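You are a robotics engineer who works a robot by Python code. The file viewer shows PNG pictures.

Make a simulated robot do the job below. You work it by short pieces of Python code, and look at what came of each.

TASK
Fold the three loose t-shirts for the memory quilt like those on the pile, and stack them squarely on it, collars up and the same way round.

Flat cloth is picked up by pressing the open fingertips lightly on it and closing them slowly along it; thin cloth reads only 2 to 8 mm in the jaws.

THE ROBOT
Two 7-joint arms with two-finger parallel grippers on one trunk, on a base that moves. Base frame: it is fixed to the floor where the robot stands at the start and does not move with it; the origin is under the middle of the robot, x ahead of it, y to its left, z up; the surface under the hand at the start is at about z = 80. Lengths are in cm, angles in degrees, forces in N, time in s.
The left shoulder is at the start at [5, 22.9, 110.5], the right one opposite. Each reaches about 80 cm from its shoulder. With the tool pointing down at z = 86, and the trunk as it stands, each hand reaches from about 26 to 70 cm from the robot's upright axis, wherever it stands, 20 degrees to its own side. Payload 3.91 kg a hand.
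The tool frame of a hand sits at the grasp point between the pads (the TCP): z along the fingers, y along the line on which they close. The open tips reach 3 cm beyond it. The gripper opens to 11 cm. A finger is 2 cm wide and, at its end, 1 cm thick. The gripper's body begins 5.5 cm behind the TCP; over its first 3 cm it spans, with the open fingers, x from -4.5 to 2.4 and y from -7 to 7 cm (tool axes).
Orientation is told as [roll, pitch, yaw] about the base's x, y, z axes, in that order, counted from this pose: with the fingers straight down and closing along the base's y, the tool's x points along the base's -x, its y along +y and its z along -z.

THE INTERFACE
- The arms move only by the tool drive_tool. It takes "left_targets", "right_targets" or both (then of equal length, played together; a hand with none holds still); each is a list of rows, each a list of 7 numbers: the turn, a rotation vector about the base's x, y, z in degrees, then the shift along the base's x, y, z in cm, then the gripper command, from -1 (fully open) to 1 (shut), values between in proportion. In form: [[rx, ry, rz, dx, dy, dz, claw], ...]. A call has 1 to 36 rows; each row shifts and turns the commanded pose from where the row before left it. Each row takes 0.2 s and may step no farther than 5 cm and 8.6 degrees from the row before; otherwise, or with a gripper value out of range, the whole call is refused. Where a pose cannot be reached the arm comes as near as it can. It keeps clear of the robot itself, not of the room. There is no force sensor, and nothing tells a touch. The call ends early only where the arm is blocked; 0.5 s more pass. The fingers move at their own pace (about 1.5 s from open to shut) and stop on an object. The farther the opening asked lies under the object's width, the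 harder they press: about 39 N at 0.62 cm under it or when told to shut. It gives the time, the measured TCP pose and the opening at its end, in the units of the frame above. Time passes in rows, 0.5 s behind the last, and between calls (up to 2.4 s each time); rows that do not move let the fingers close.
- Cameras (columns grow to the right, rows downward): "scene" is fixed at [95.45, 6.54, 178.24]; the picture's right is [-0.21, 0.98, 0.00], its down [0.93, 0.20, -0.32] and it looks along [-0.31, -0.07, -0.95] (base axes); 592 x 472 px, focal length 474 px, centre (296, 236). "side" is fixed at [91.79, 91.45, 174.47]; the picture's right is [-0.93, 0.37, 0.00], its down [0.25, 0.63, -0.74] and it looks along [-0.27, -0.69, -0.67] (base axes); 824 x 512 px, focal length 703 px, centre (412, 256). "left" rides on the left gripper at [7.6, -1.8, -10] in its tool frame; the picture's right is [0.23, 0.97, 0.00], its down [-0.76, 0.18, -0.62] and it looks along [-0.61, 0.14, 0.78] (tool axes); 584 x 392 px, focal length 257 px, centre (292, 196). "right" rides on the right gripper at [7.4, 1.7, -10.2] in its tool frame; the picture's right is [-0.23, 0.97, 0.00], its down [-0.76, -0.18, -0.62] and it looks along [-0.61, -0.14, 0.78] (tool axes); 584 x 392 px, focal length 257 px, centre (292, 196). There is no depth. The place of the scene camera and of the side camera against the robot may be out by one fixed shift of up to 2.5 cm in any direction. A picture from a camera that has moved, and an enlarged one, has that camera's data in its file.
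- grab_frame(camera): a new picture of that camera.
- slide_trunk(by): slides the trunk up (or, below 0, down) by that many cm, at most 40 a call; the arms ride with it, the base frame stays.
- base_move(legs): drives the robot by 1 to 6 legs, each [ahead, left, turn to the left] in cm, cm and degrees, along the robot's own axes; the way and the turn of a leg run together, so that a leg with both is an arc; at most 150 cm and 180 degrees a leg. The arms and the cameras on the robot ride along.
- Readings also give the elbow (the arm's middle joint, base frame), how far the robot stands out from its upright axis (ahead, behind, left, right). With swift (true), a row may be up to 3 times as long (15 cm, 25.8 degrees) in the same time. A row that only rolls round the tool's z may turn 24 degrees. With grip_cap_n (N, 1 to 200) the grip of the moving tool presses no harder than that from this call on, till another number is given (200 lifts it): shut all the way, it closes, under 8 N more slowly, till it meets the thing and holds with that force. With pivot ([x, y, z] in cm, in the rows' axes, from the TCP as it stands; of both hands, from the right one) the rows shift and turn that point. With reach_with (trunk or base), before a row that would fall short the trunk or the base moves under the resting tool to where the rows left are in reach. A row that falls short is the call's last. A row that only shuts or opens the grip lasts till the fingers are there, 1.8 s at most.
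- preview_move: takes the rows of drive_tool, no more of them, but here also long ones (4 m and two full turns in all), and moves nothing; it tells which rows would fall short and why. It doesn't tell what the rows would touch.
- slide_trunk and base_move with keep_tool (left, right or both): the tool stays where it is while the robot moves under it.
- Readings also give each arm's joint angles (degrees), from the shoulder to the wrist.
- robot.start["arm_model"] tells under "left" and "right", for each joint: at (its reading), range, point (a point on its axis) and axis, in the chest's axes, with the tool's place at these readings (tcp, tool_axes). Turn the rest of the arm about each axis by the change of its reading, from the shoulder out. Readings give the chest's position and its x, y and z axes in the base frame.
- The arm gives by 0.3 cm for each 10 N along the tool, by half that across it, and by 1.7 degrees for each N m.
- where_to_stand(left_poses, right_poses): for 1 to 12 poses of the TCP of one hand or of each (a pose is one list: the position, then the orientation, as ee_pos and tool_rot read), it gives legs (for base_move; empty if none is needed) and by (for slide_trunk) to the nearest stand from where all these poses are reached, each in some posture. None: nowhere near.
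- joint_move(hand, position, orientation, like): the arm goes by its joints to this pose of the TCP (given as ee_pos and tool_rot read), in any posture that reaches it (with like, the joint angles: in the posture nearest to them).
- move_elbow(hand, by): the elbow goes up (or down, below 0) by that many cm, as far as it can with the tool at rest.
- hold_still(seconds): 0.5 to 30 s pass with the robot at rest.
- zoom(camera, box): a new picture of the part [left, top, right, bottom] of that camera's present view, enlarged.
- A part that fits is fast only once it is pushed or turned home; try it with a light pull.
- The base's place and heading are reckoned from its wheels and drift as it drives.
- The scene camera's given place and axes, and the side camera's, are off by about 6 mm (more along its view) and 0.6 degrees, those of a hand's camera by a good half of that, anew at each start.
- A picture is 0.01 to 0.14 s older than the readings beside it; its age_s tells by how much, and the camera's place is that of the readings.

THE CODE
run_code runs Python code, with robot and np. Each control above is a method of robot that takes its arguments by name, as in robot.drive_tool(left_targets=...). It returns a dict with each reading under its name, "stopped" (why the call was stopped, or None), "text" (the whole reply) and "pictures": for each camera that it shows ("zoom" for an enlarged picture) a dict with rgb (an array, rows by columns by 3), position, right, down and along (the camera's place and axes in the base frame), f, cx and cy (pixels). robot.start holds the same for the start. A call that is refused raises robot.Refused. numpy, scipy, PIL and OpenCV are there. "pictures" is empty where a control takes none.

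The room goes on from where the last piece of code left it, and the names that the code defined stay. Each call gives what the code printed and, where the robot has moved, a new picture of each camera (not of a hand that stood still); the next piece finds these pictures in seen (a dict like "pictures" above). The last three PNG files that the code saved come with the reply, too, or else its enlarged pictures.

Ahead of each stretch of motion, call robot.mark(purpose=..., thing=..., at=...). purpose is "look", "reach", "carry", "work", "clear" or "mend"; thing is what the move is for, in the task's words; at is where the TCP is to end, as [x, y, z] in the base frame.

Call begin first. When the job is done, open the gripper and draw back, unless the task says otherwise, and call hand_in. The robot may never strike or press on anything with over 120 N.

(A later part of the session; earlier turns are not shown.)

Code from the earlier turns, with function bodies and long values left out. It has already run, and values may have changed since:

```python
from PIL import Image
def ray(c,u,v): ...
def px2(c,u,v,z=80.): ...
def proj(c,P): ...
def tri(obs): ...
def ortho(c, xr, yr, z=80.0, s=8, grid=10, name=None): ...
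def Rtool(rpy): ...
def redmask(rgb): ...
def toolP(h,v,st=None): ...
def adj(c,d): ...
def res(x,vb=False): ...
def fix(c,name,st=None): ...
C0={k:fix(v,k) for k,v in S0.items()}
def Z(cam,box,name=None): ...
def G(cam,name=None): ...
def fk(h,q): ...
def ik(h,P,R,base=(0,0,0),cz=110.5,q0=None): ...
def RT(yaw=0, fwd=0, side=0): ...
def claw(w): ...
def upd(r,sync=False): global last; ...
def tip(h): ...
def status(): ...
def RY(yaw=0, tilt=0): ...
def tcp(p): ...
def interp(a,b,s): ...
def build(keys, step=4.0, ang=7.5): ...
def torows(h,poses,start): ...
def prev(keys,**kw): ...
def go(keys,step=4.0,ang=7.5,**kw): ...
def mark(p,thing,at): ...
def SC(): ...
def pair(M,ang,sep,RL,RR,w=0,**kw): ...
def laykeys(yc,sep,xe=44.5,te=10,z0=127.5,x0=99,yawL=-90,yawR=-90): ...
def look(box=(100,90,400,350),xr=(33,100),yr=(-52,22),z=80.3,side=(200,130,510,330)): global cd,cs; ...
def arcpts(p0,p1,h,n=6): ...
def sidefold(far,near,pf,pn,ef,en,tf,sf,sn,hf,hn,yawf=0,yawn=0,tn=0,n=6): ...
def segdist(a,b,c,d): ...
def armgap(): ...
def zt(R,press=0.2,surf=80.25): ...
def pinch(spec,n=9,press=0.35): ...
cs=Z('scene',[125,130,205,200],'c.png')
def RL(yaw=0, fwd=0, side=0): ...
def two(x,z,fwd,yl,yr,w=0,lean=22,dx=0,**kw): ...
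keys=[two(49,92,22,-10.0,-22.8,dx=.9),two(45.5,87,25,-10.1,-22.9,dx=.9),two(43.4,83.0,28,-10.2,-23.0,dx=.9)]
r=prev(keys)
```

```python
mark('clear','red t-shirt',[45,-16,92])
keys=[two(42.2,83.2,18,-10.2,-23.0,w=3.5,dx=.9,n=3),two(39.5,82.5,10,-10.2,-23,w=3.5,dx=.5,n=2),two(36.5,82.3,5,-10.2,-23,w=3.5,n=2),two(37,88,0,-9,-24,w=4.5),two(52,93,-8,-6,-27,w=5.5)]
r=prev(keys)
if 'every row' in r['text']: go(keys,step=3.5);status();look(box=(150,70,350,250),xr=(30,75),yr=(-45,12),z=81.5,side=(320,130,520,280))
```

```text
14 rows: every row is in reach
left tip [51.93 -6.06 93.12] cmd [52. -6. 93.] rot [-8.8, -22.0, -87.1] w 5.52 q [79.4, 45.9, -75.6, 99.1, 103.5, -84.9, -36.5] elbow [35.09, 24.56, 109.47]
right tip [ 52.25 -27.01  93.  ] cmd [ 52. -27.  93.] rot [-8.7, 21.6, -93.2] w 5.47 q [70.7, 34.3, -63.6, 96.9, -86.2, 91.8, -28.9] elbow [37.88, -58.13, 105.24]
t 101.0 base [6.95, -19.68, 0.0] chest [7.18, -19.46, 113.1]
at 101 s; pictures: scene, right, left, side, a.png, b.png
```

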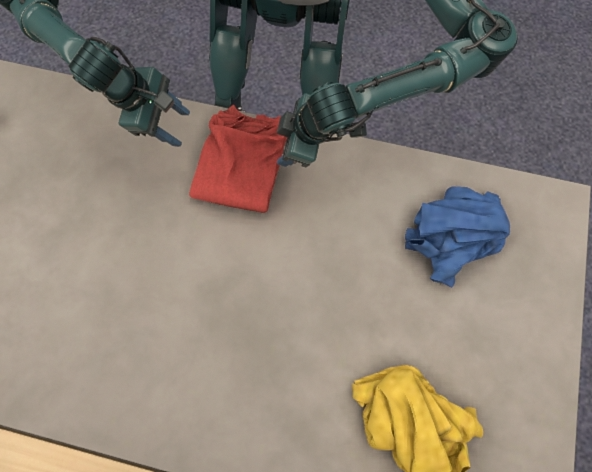

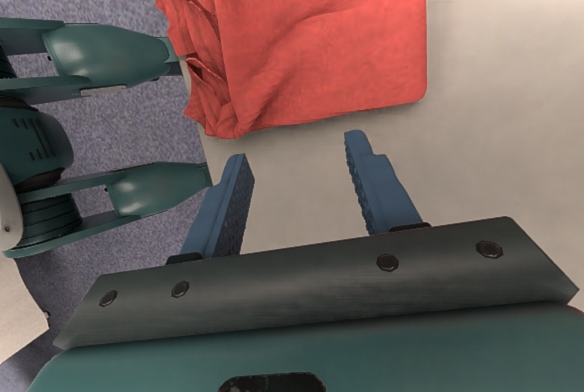

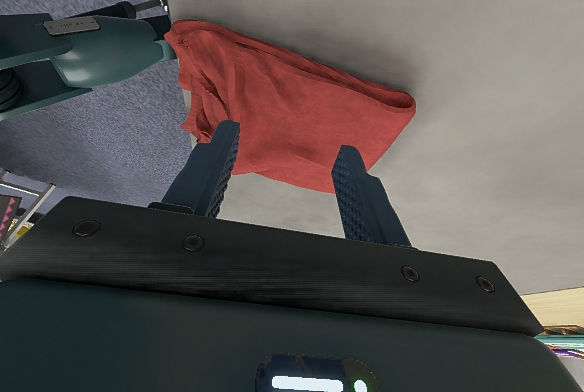

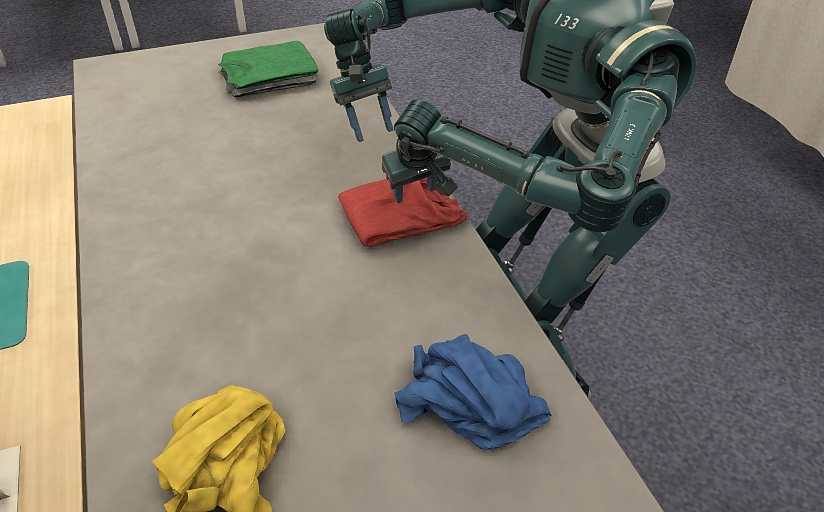

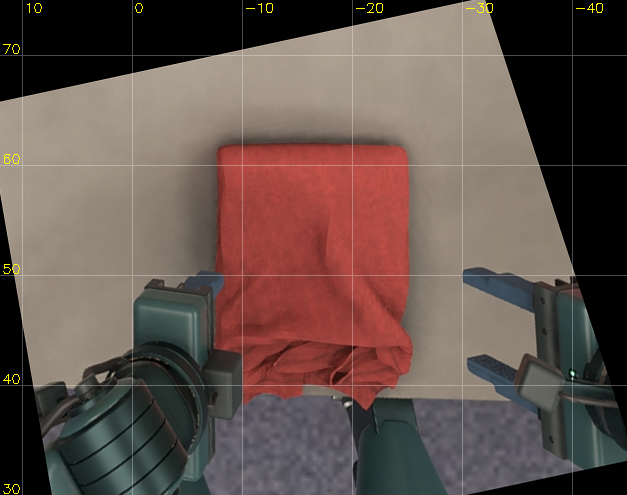

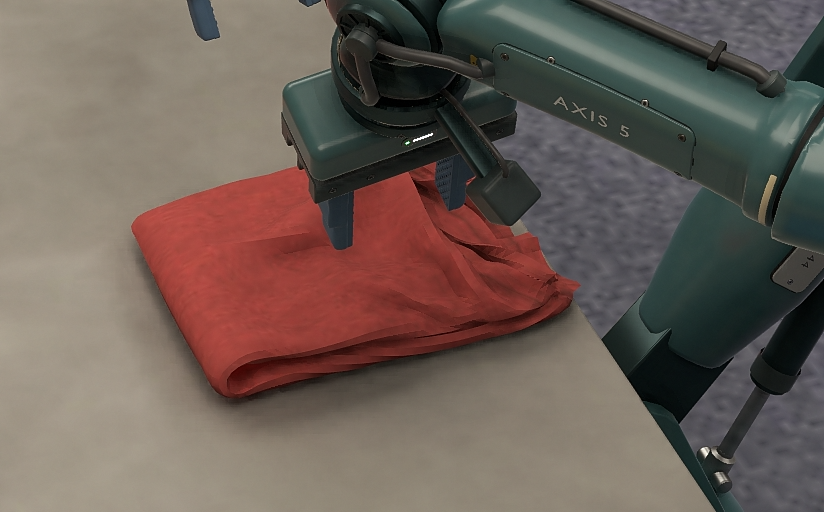

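```python
a=Z('scene',[185,95,305,220],'a.png');b=Z('right',[140,0,440,160],'b.png');c=Z('left',[150,0,430,200],'c.png')
C=SC()
print('right fold corner',tri([(C['right'],426,99),(cs,*proj(cs,[61.7,-24.9,81.5]))]),px2(C['right'],426,99,81.5),px2(C['right'],427,40,81.5))
print('left fold corner',px2(C['left'],415,104,81.5),px2(C['left'],372,165,82))
```

```text
right fold corner (array([ 61.58575897, -25.23233989,  80.9766401 ]), [[-1.2, -1.6], [-2.1, 0.4]]) [ 61.55140705 -25.37739785  81.5       ] [ 61.87290471 -20.83985714  81.5       ]
left fold corner [61.71418731 -8.36453866 81.5       ] [ 61.95307125 -17.01899759  82.        ]
at 101 s; pictures: a.png, b.png, c.png
```

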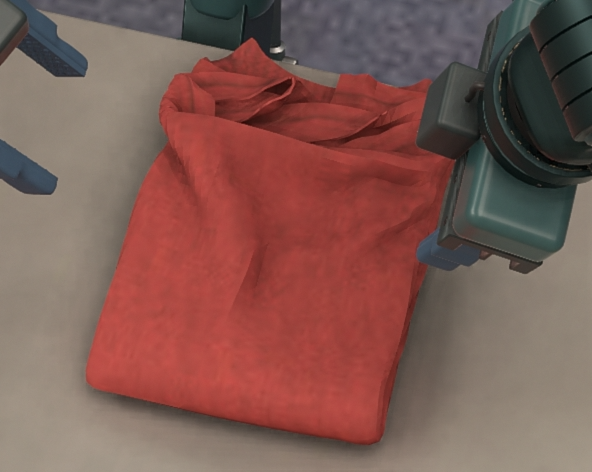

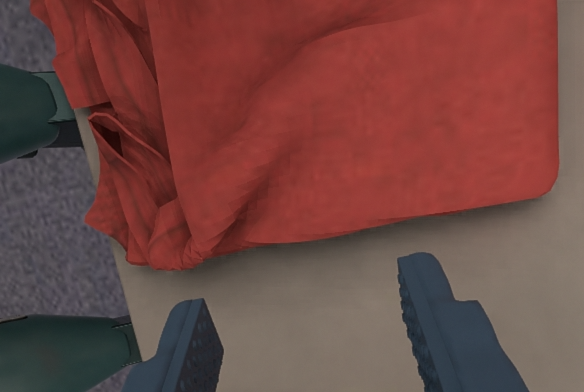

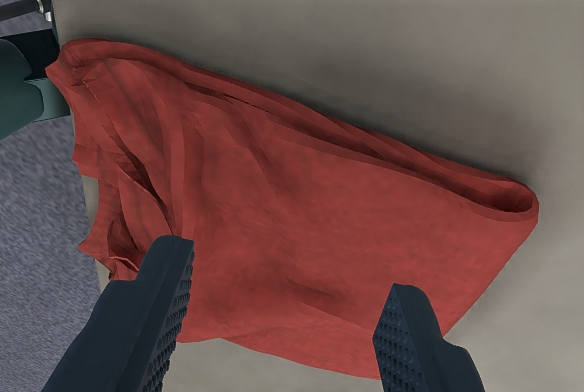

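```python
mark('reach','folded red t-shirt, fold end',[59.5,-16.8,83.5])
keys=[two(59.5,86,-7,-10.0,-23.6,w=4.8),two(60.6,83,-7,-10.7,-22.9,w=4.8,n=2),two(60.6,80.7,-7,-10.7,-22.9,w=4.8,n=2),two(59.2,80.7,-7,-10.7,-22.9,w=0,n=8),two(59.2,80.75,-7,-10.7,-22.9,w=0)]
r=prev(keys)
if 'every row' in r['text']: go(keys,step=3.5);status();a=Z('left',[180,60,420,220],'a.png');b=Z('right',[180,60,420,220],'b.png')
```

```text
16 rows: every row is in reach
left tip [ 59.4  -10.82  81.08] cmd [ 59.2  -10.7   80.75] rot [-7.0, -21.9, -87.4] w 0.76 q [71.2, 29.0, -80.6, 73.7, 95.1, -75.0, -48.2] elbow [38.72, 17.03, 104.16]
right tip [ 59.52 -22.79  80.97] cmd [ 59.2  -22.9   80.75] rot [-7.0, 22.0, -92.5] w 0.72 q [65.3, 20.1, -70.1, 70.1, -95.1, 80.4, -44.9] elbow [39.52, -51.14, 101.19]
t 104.7 base [6.95, -19.68, 0.0] chest [7.15, -19.33, 112.94]
at 105 s; pictures: scene, right, left, side, a.png, b.png
```

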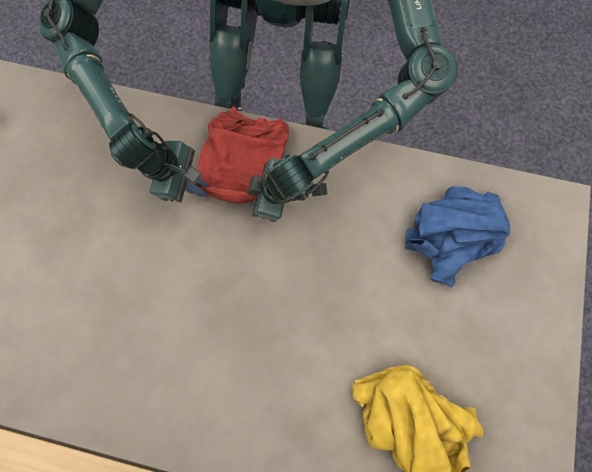

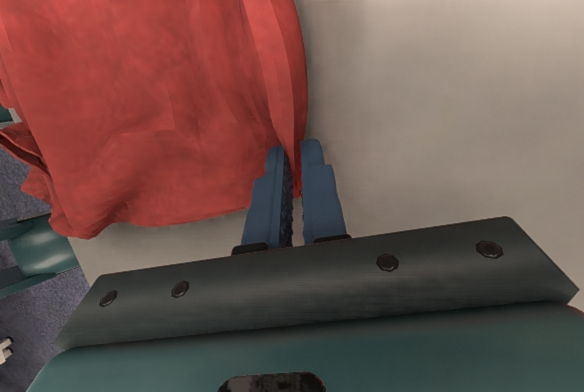

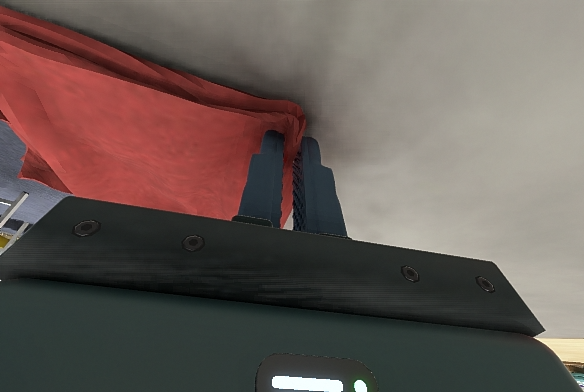

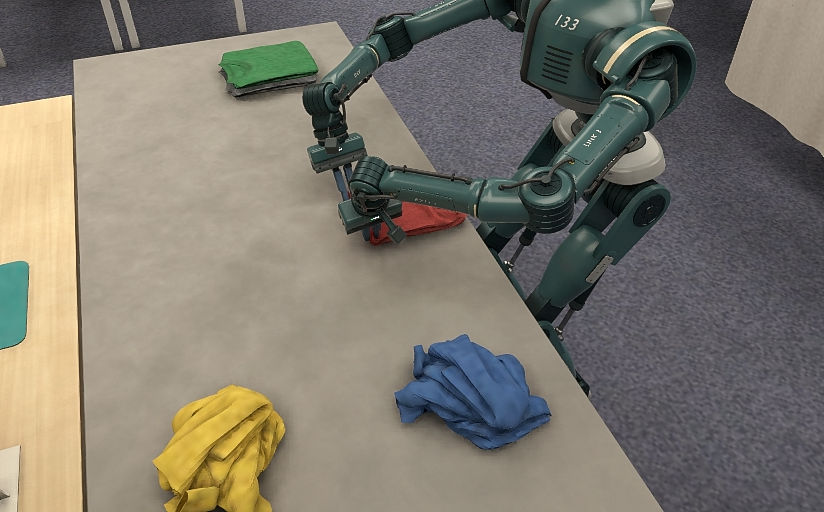

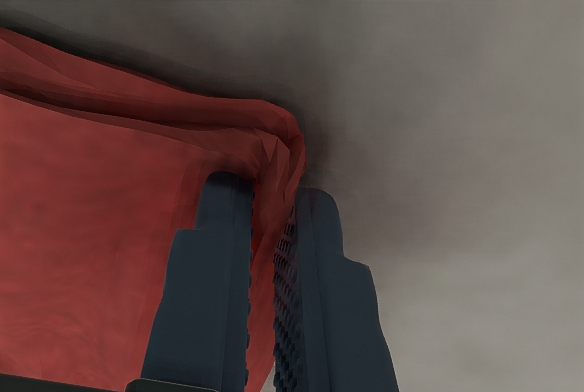

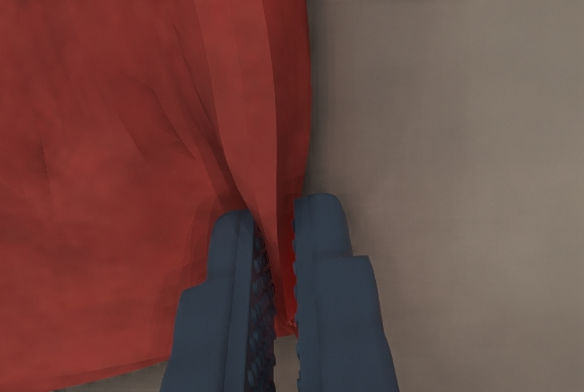

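```python
mark('carry','folded red t-shirt to the pile',[53,-83.6,88])
keys=[two(58.5,86,-5,-10.6,-23.0),two(56.5,95,3,-10.6,-23.0),two(58,104,12,-10.6,-23.0),two(66,111,22,-10.6,-23.0)]
r=prev(keys)
if 'every row' in r['text']: go(keys,step=3);status();b=Z('side',[230,60,450,260],'b.png')
```

```text
11 rows: every row is in reach
left tip [ 66.01 -10.47 111.11] cmd [ 66.  -10.6 111. ] rot [23.2, -20.3, -98.7] w 0.69 q [96.7, 30.5, -69.8, 79.7, 90.2, -83.7, -43.9] elbow [39.87, 17.62, 117.65]
right tip [ 66.11 -22.9  110.88] cmd [ 66. -23. 111.] rot [23.3, 20.2, -81.2] w 0.68 q [92.1, 20.5, -61.9, 76.3, -99.1, 88.2, -40.6] elbow [42.05, -51.67, 115.64]
t 108.3 base [6.95, -19.68, 0.0] chest [7.22, -19.42, 113.72]
at 108 s; pictures: scene, right, left, side, b.png
```

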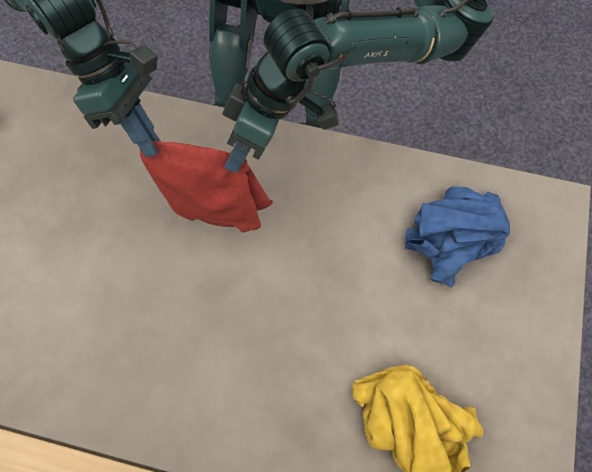

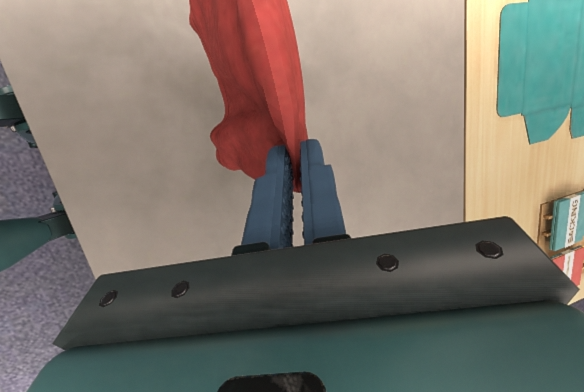

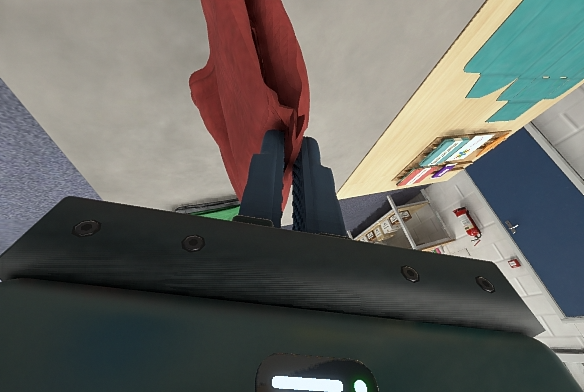

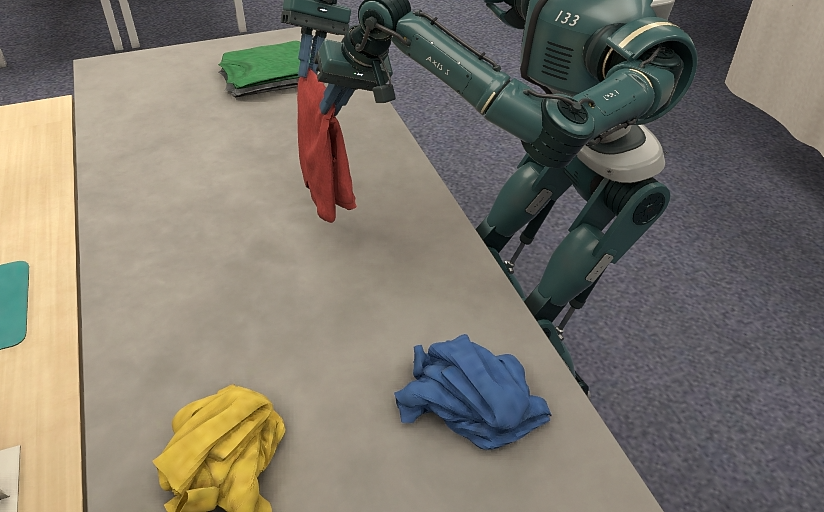

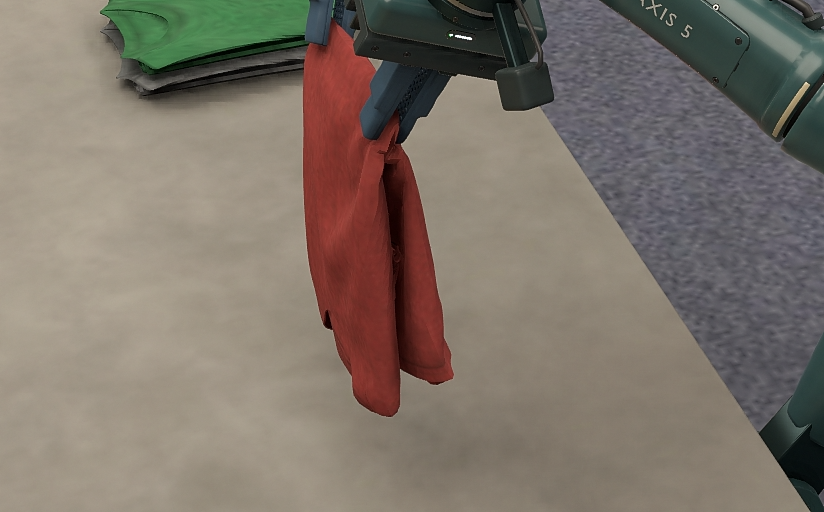

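```python
print(px2(C0['side'],240,30,0),px2(C0['side'],115,47,0))
upd(robot.base_move(legs=[[0,-65,0]]),True);status()
b=Z('side',[170,0,400,130],'b.png')
```

```text
[  40.95332893 -289.06129632    0.        ] [ 1.06942074e+02 -2.92914713e+02  2.84217094e-14]
left tip [ 66.2  -78.04 111.08] cmd [ 66.2  -78.04 111.08] rot [23.4, -20.2, -98.9] w 0.69 q [96.6, 30.6, -69.9, 80.2, 89.9, -83.5, -43.7] elbow [39.9, -49.69, 117.79]
right tip [ 66.2  -90.32 110.83] cmd [ 66.2  -90.32 110.83] rot [23.3, 20.4, -81.4] w 0.68 q [92.0, 20.6, -61.9, 76.4, -99.1, 88.1, -40.6] elbow [41.8, -119.02, 115.52]
t 115.8 base [7.07, -86.87, -0.5] chest [7.3, -86.72, 113.81]
at 116 s; pictures: scene, right, left, side, b.png
```

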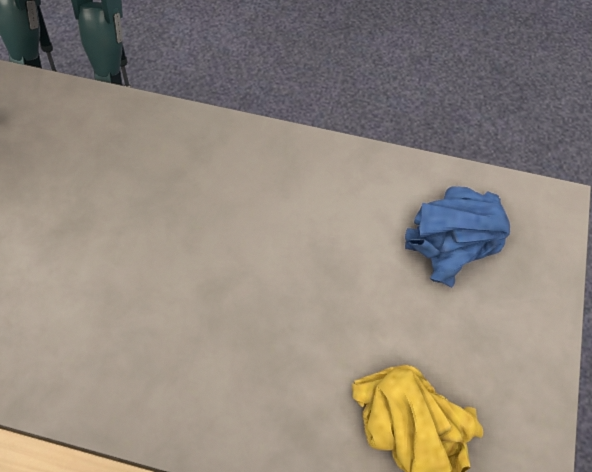

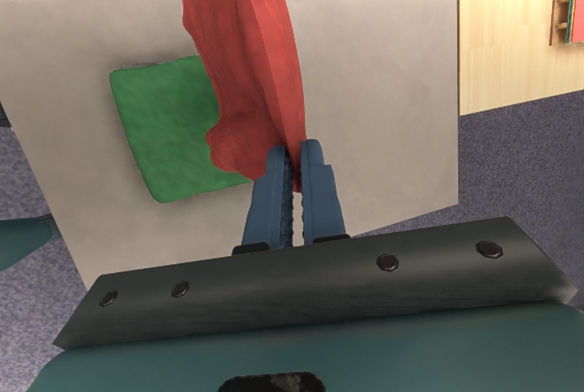

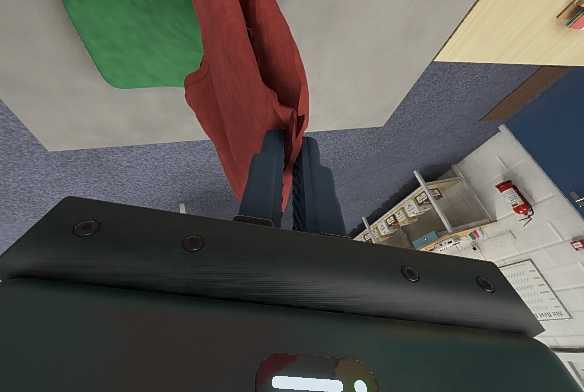

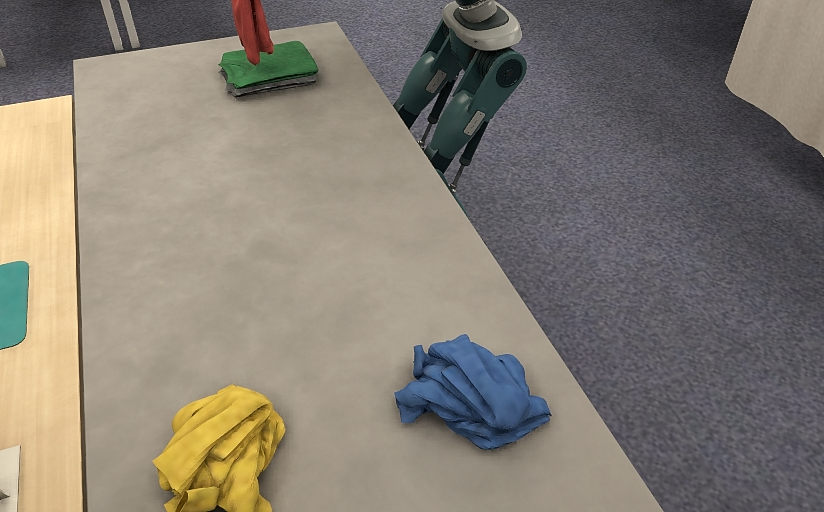

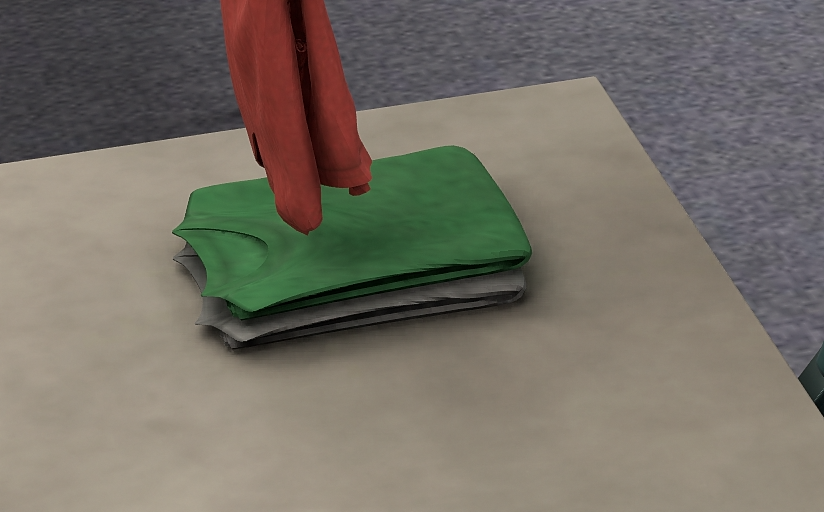

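```python
C=SC()
print(tri([(C['right'],160,202),(C['left'],108,87)]))
for uv in[(110,72),(125,130),(156,200),(200,194),(195,55)]:print(px2(C['right'],*uv,83.7).round(1))
print('table corner',px2(C['left'],48,150,80),px2(C['left'],384,126,80),px2(C['right'],458,204,80))
for uv in[(308,234),(358,193)]:
    d=ray(b,*uv);p=b['position'];print((p+d*(-78-p[1])/d[1]).round(1))
ortho(C['right'],(40,85),(-105,-62),z=83.7,s=14,grid=5,name='a.png');ortho(C['left'],(40,85),(-105,-62),z=83.7,s=14,grid=5,name='c.png')
```

```text
(array([ 51.46654353, -95.57044768,  83.54402492]), [[-2.8, 0.7], [3.2, -0.4]])
[ 51.7 -77.5  83.7]
[ 50.9 -84.8  83.7]
[ 51.5 -95.1  83.7]
[ 57.6 -95.9  83.7]
[ 62.6 -77.   83.7]
table corner [  36.02759617 -111.58162471   80.        ] [ 111.60692315 -113.78896627   80.        ] [ 110.99911987 -114.24998614   80.        ]
[ 66.4 -78.   86.3]
[ 62.4 -78.   88.7]
at 116 s; pictures: a.png, c.png
```

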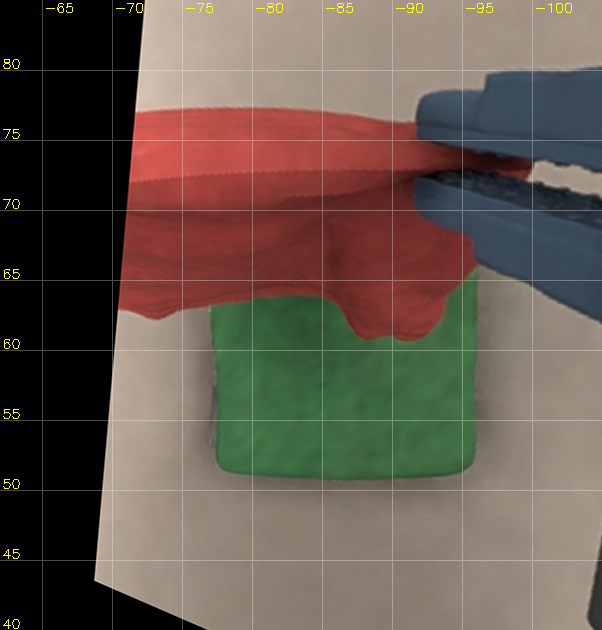

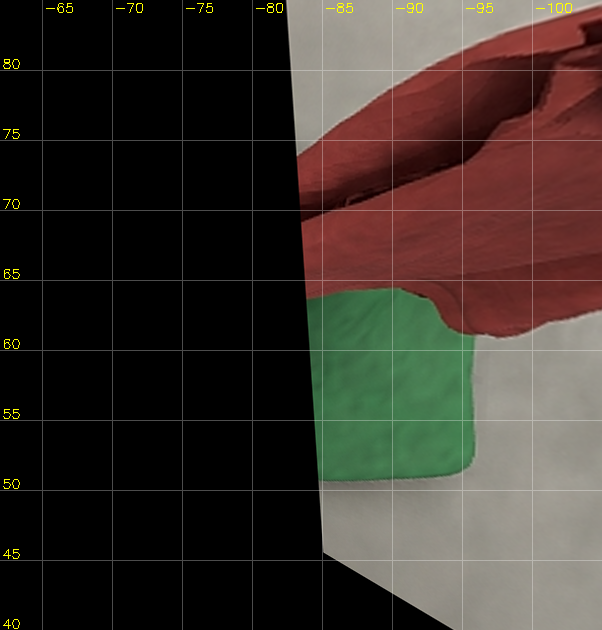

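```python
yc=-86.6;yl,yr=yc+6.2,yc-6.2
keys=[two(74,110,30,yl,yr),two(79.5,108.5,35,yl,yr),two(77,105.3,35,yl,yr),two(71,103,36,yl,yr),two(65,99.3,38,yl,yr),two(59,93.8,42,yl,yr),two(54.6,88.6,45,yl,yr)]
r=prev(keys+[two(52.4,85.8,45,yl,yr)])
if 'every row' in r['text']:
    go(keys,step=3.5);status();b=Z('side',[190,0,370,115],'b.png')
```

```text
16 rows: every row is in reach
left tip [ 54.4  -80.18  88.53] cmd [ 54.6 -80.4  88.6] rot [47.3, -15.3, -105.8] w 0.68 q [66.4, 46.4, -86.2, 127.6, 26.6, -61.4, -6.4] elbow [33.86, -42.66, 104.06]
right tip [ 54.73 -92.77  88.88] cmd [ 54.6 -92.8  88.6] rot [47.1, 15.4, -74.2] w 0.68 q [57.4, 44.0, -75.7, 126.9, -152.6, 65.1, -13.7] elbow [32.41, -129.82, 100.82]
t 119.9 base [7.07, -86.86, -0.5] chest [7.26, -86.65, 113.01]
at 120 s; pictures: scene, right, left, side, b.png
```

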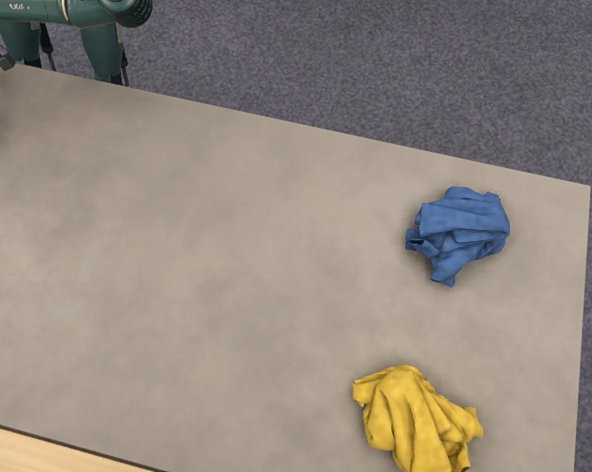

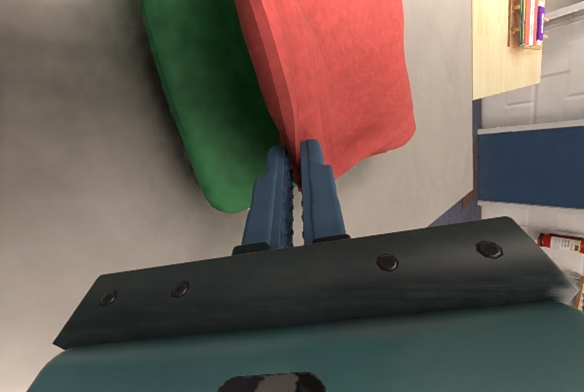

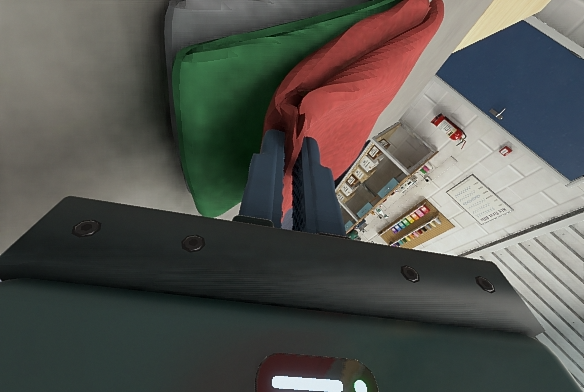

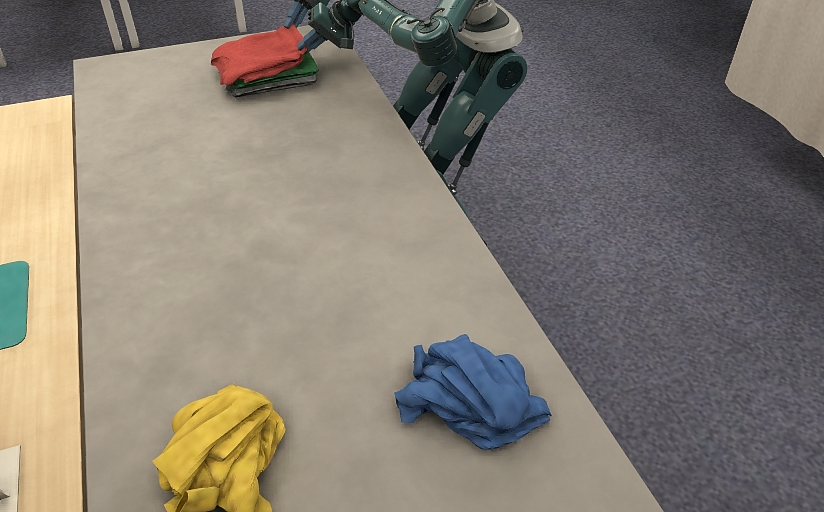

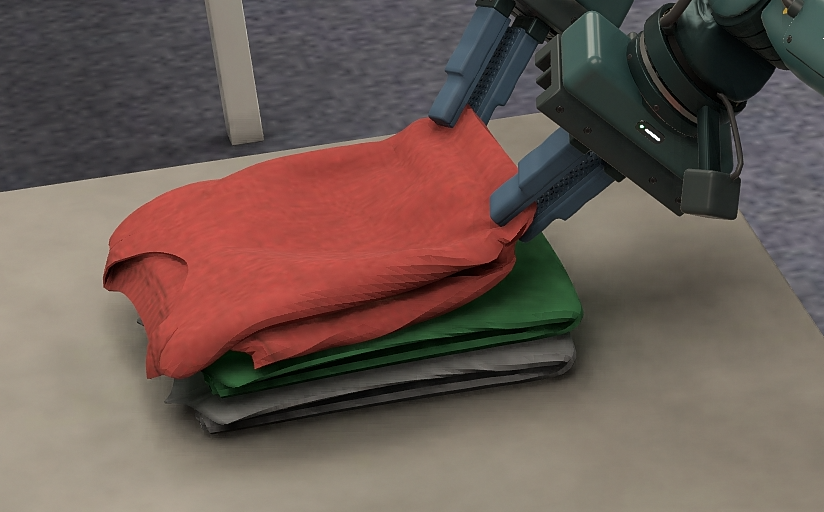

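```python
go([two(52.8,87,45,yl,yr,n=2),two(51.6,86.0,45,yl,yr,n=2)]);status();b=Z('side',[190,0,370,115],'b.png')
```

```text
left tip [ 51.61 -80.42  86.05] cmd [ 51.6 -80.4  86. ] rot [47.2, -15.3, -105.8] w 0.68 q [61.1, 46.9, -88.2, 130.9, 18.6, -62.8, -3.0] elbow [32.23, -42.65, 102.02]
right tip [ 51.7  -92.76  86.17] cmd [ 51.6 -92.8  86. ] rot [47.0, 15.4, -74.3] w 0.68 q [52.1, 45.2, -77.8, 130.4, -160.2, 65.4, -10.7] elbow [30.95, -130.45, 99.09]
t 122.2 base [7.07, -86.86, -0.5] chest [7.26, -86.65, 113.0]
at 122 s; pictures: scene, right, left, side, b.png
```

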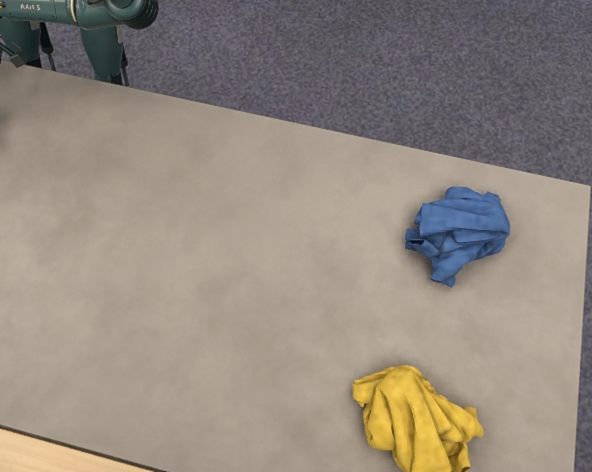

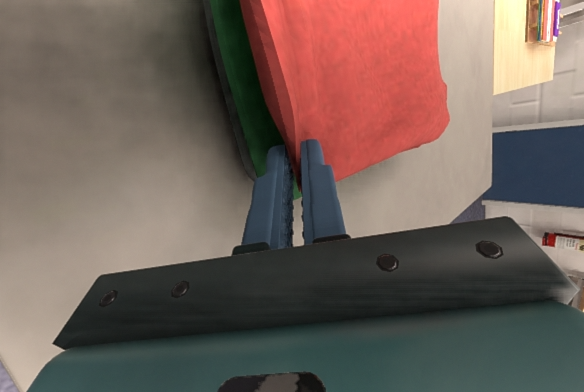

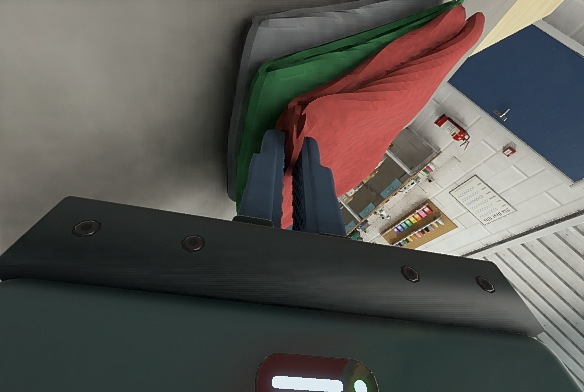

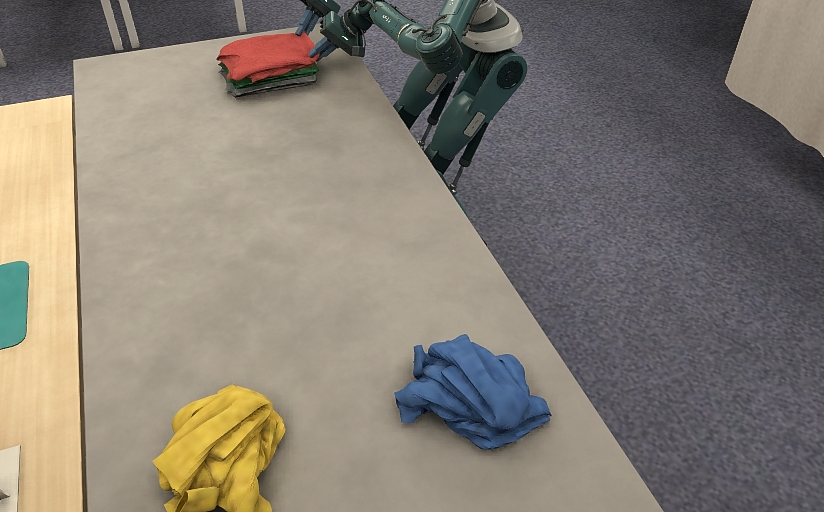

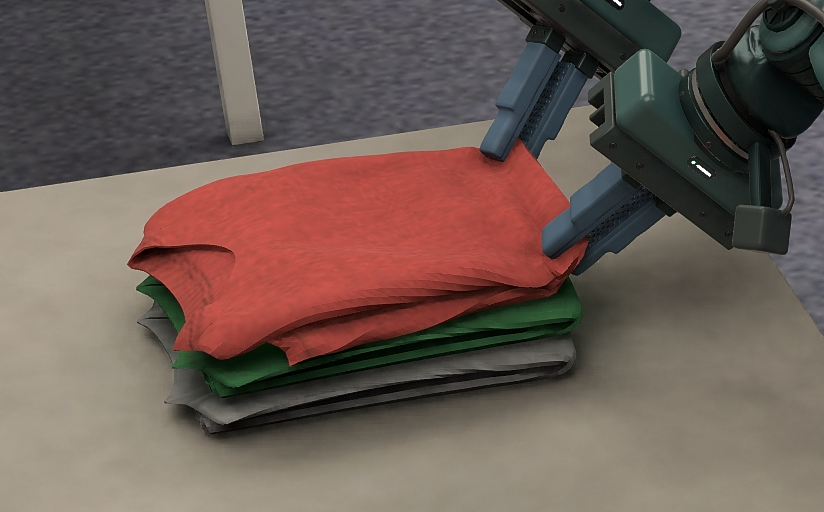

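```python
mark('clear','folded red t-shirt',[50,-86.6,100])
keys=[two(51.6,86.5,45,yl,yr,w=3.2,n=3),two(47.5,87.5,40,yl,yr,w=3.2,n=2),two(47,94,25,yl+2,yr-2,w=4.5),two(54,102,10,yl+7,yr-7,w=4.5,lean=15)]
r=prev(keys)
if 'every row' in r['text']:
    go(keys,step=3.5);status();b=Z('side',[190,10,340,110],'b.png');C=SC();ortho(C['right'],(40,85),(-105,-62),z=86,s=14,grid=5,name='a.png')
```

```text
11 rows: every row is in reach
left tip [ 54.01 -73.27 101.99] cmd [ 54.  -73.4 102. ] rot [10.1, -14.8, -92.8] w 4.45 q [88.6, 45.2, -70.0, 107.6, 93.2, -90.5, -28.5] elbow [35.67, -43.1, 113.37]
right tip [ 53.88 -99.73 102.29] cmd [ 54.  -99.8 102. ] rot [10.3, 14.9, -87.1] w 4.53 q [81.2, 41.6, -60.2, 107.0, -91.3, 96.8, -28.5] elbow [36.48, -128.83, 110.62]
t 125.3 base [7.07, -86.86, -0.5] chest [7.35, -86.68, 113.29]
at 125 s; pictures: scene, right, left, side, b.png, a.png
```

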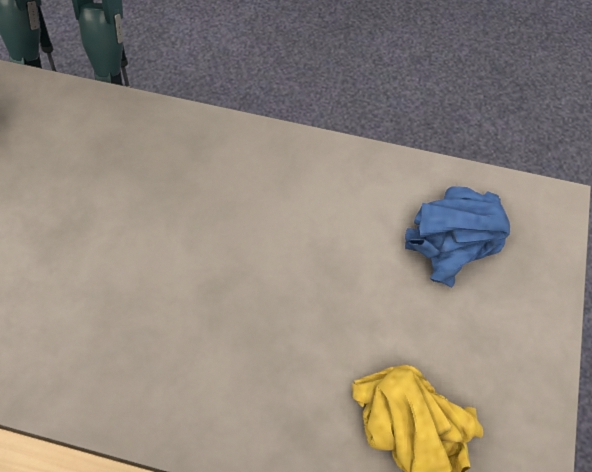

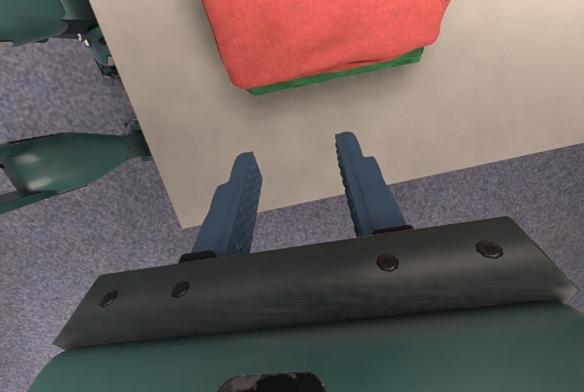

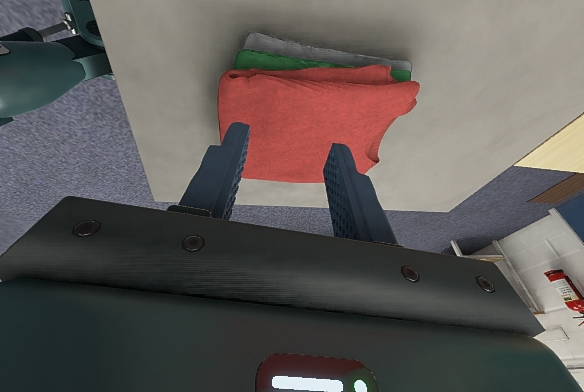

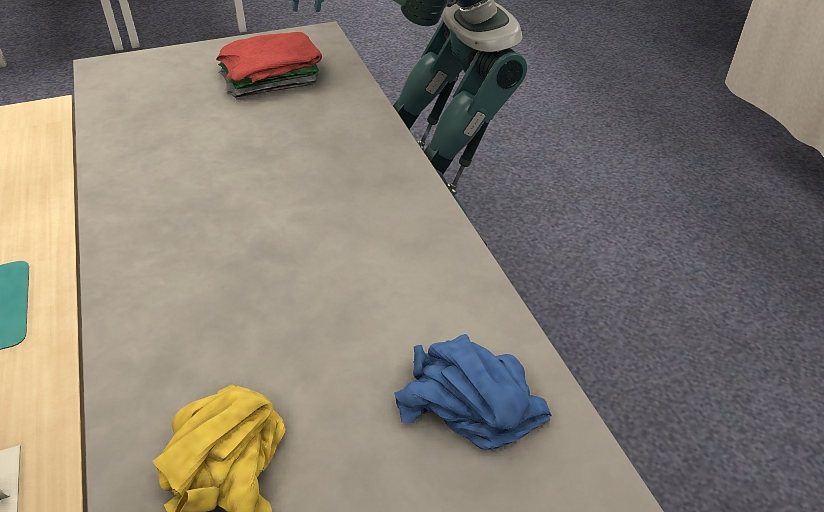

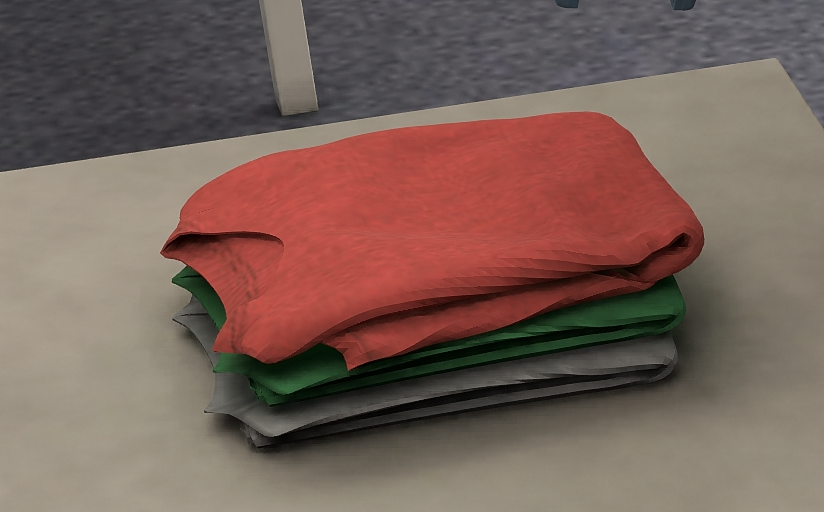

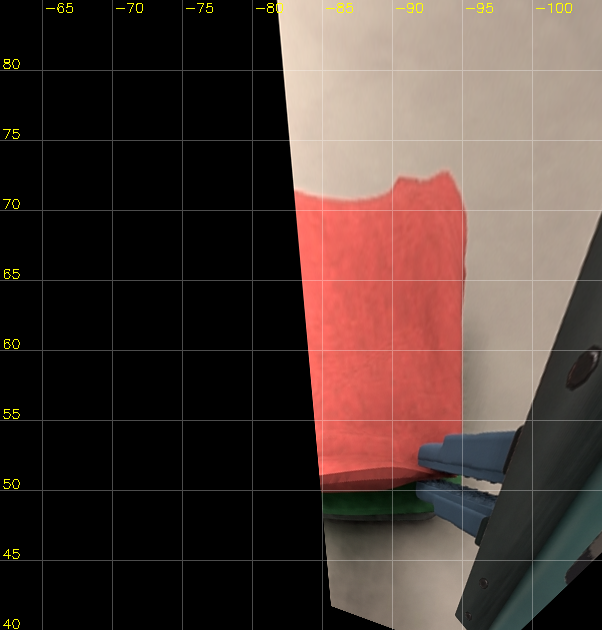

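```python
C=SC()
i1=ortho(C['right'],(42,82),(-102,-70),z=85.5,s=12,grid=5);i2=ortho(C['left'],(42,82),(-102,-70),z=85.5,s=12,grid=5)
Image.fromarray(np.hstack([i1,i2])).save('a.png')
bs=Z('scene',[390,175,530,295],'b.png');bd=Z('side',[380,325,570,460],'c.png')
```

```text
at 125 s; pictures: a.png, b.png, c.png
```

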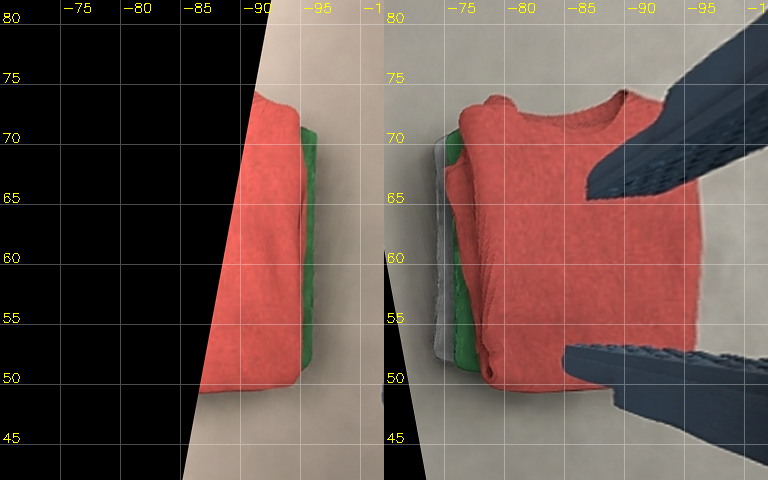

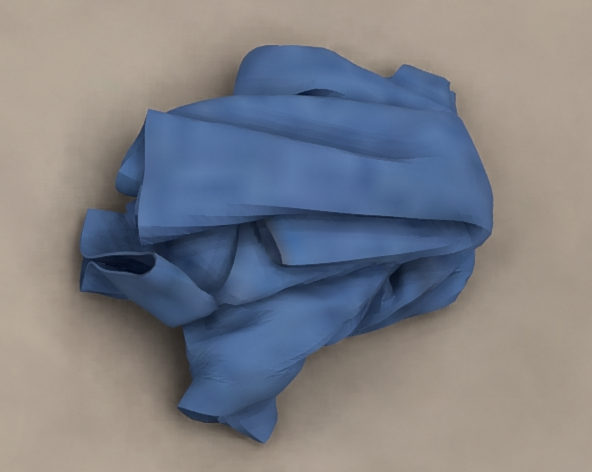

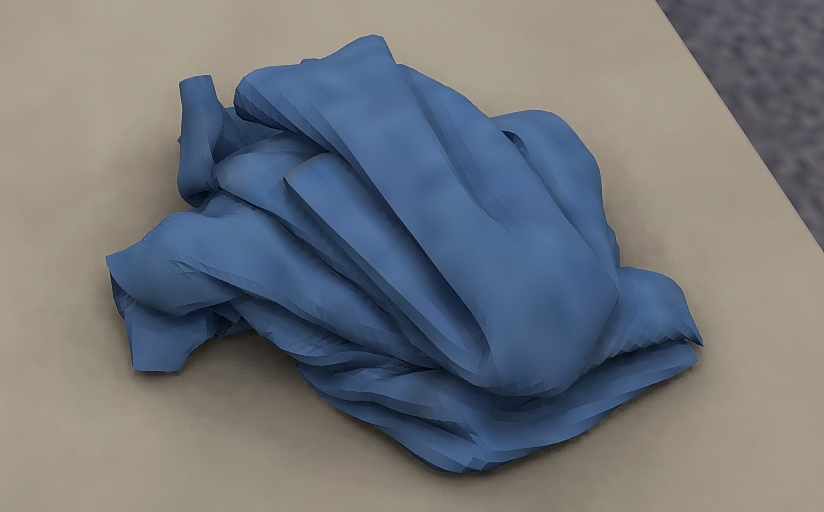

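```python
ys=Z('scene',[340,355,495,472],'a.png');yd=Z('side',[130,375,320,512],'b.png')
```

```text
at 125 s; pictures: a.png, b.png
```

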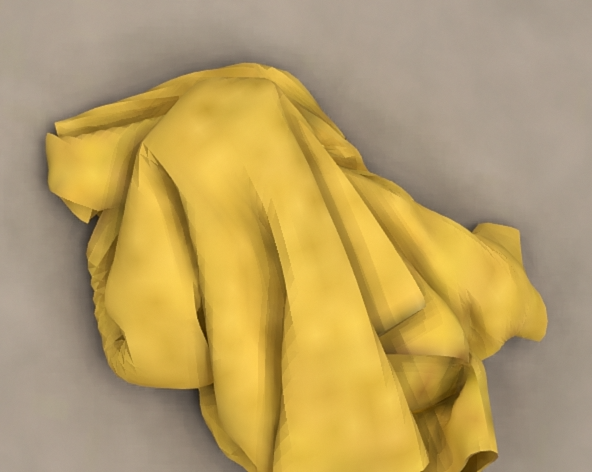

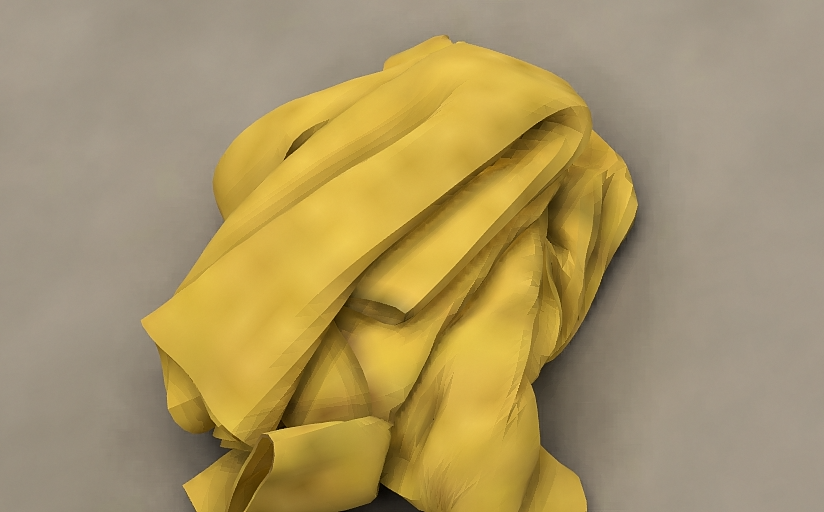

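```python
print('corner A',tri([(bs,149,110),(bd,383,36)]))
print('corner B',tri([(bs,139,243),(bd,236,100)]))
print('band2',tri([(bs,282,264),(bd,285,179)]))
print('tube',tri([(bs,85,260),(bd,182,78)]))
print('sleeve?',tri([(bs,179,406),(bd,106,257)]),tri([(bs,264,443),(bd,133,371)]))
print('other',tri([(bs,455,92),(bd,703,345)]))
a=Z('scene',[400,192,460,252],'a.png');b=Z('side',[390,325,490,400],'b.png')
c=dict(robot.start['pictures']['left']);Image.fromarray(c['rgb'][70:220,270:440]).resize((850,750),Image.BICUBIC).save('c.png')
```

```text
corner A (array([54.09867683, 23.3809843 , 84.96271973]), [[0.2, -1.4], [-1.2, 0.8]])
corner B (array([61.24051935, 23.93775945, 84.46568344]), [[0.2, -1.2], [-1.1, 0.6]])
band2 (array([61.86463991, 30.43779363, 87.14134268]), [[0.1, -0.6], [-0.5, 0.3]])
tube (array([62.62650478, 21.4740666 , 83.87817045]), [[-0.2, 0.9], [1.1, -0.6]])
sleeve? (array([68.55754881, 27.62671221, 81.75168321]), [[-0.0, -0.1], [0.1, -0.0]]) (array([69.21902326, 32.43200566, 80.47826129]), [[-0.0, -0.0], [0.2, -0.1]])
other (array([47.54614719, 40.25732529, 80.97646815]), [[1.1, -5.0], [-5.5, 3.6]])
at 125 s; pictures: a.png, b.png, c.png
```

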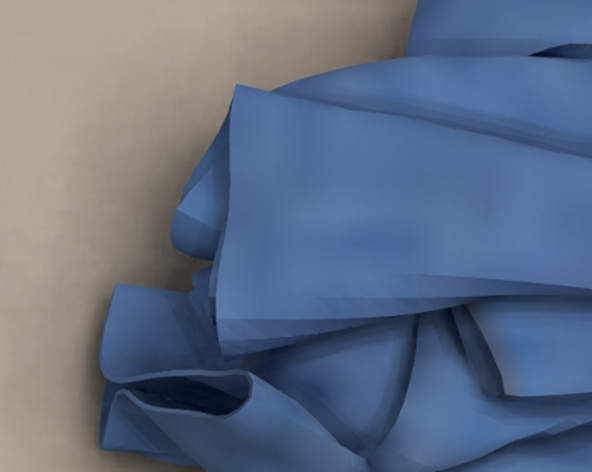

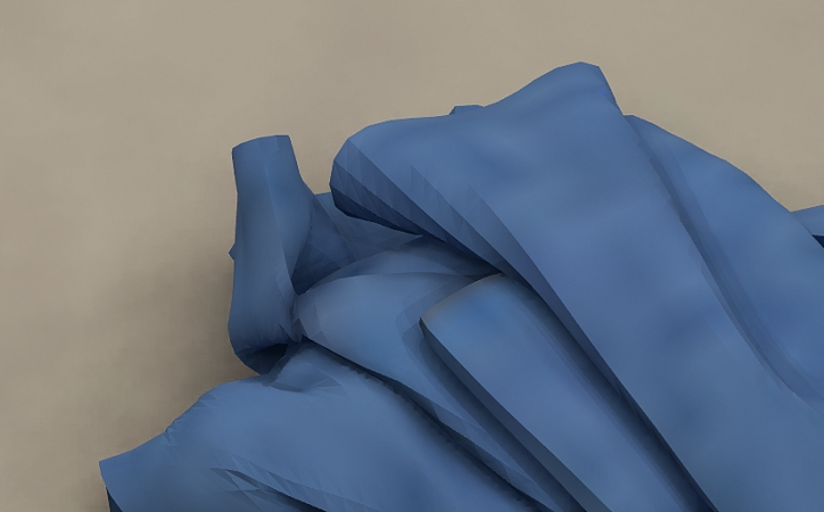

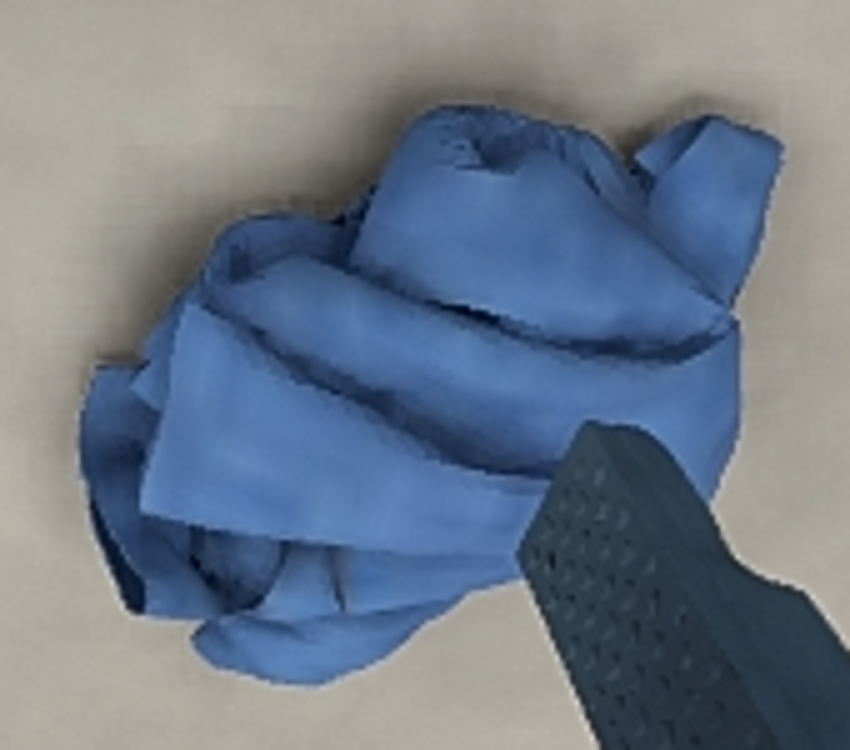

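```python
mark('reach','blue t-shirt',[57.5,25,88])
upd(robot.base_move(legs=[[9,90,0.5]]),True);status()
```

```text
left tip [ 63.26  19.72 102.06] cmd [ 63.26  19.72 102.06] rot [10.2, -14.9, -92.3] w 4.45 q [88.5, 45.2, -70.0, 107.7, 93.1, -90.5, -28.5] elbow [44.65, 49.75, 113.48]
right tip [ 63.52  -6.56 102.13] cmd [ 63.52  -6.56 102.13] rot [10.5, 14.9, -86.5] w 4.53 q [81.2, 41.6, -60.2, 107.1, -91.4, 96.8, -28.4] elbow [46.35, -35.94, 110.58]
t 133.7 base [16.64, 5.6, 0.4] chest [16.8, 6.0, 113.26]
at 134 s; pictures: scene, right, left, side
```

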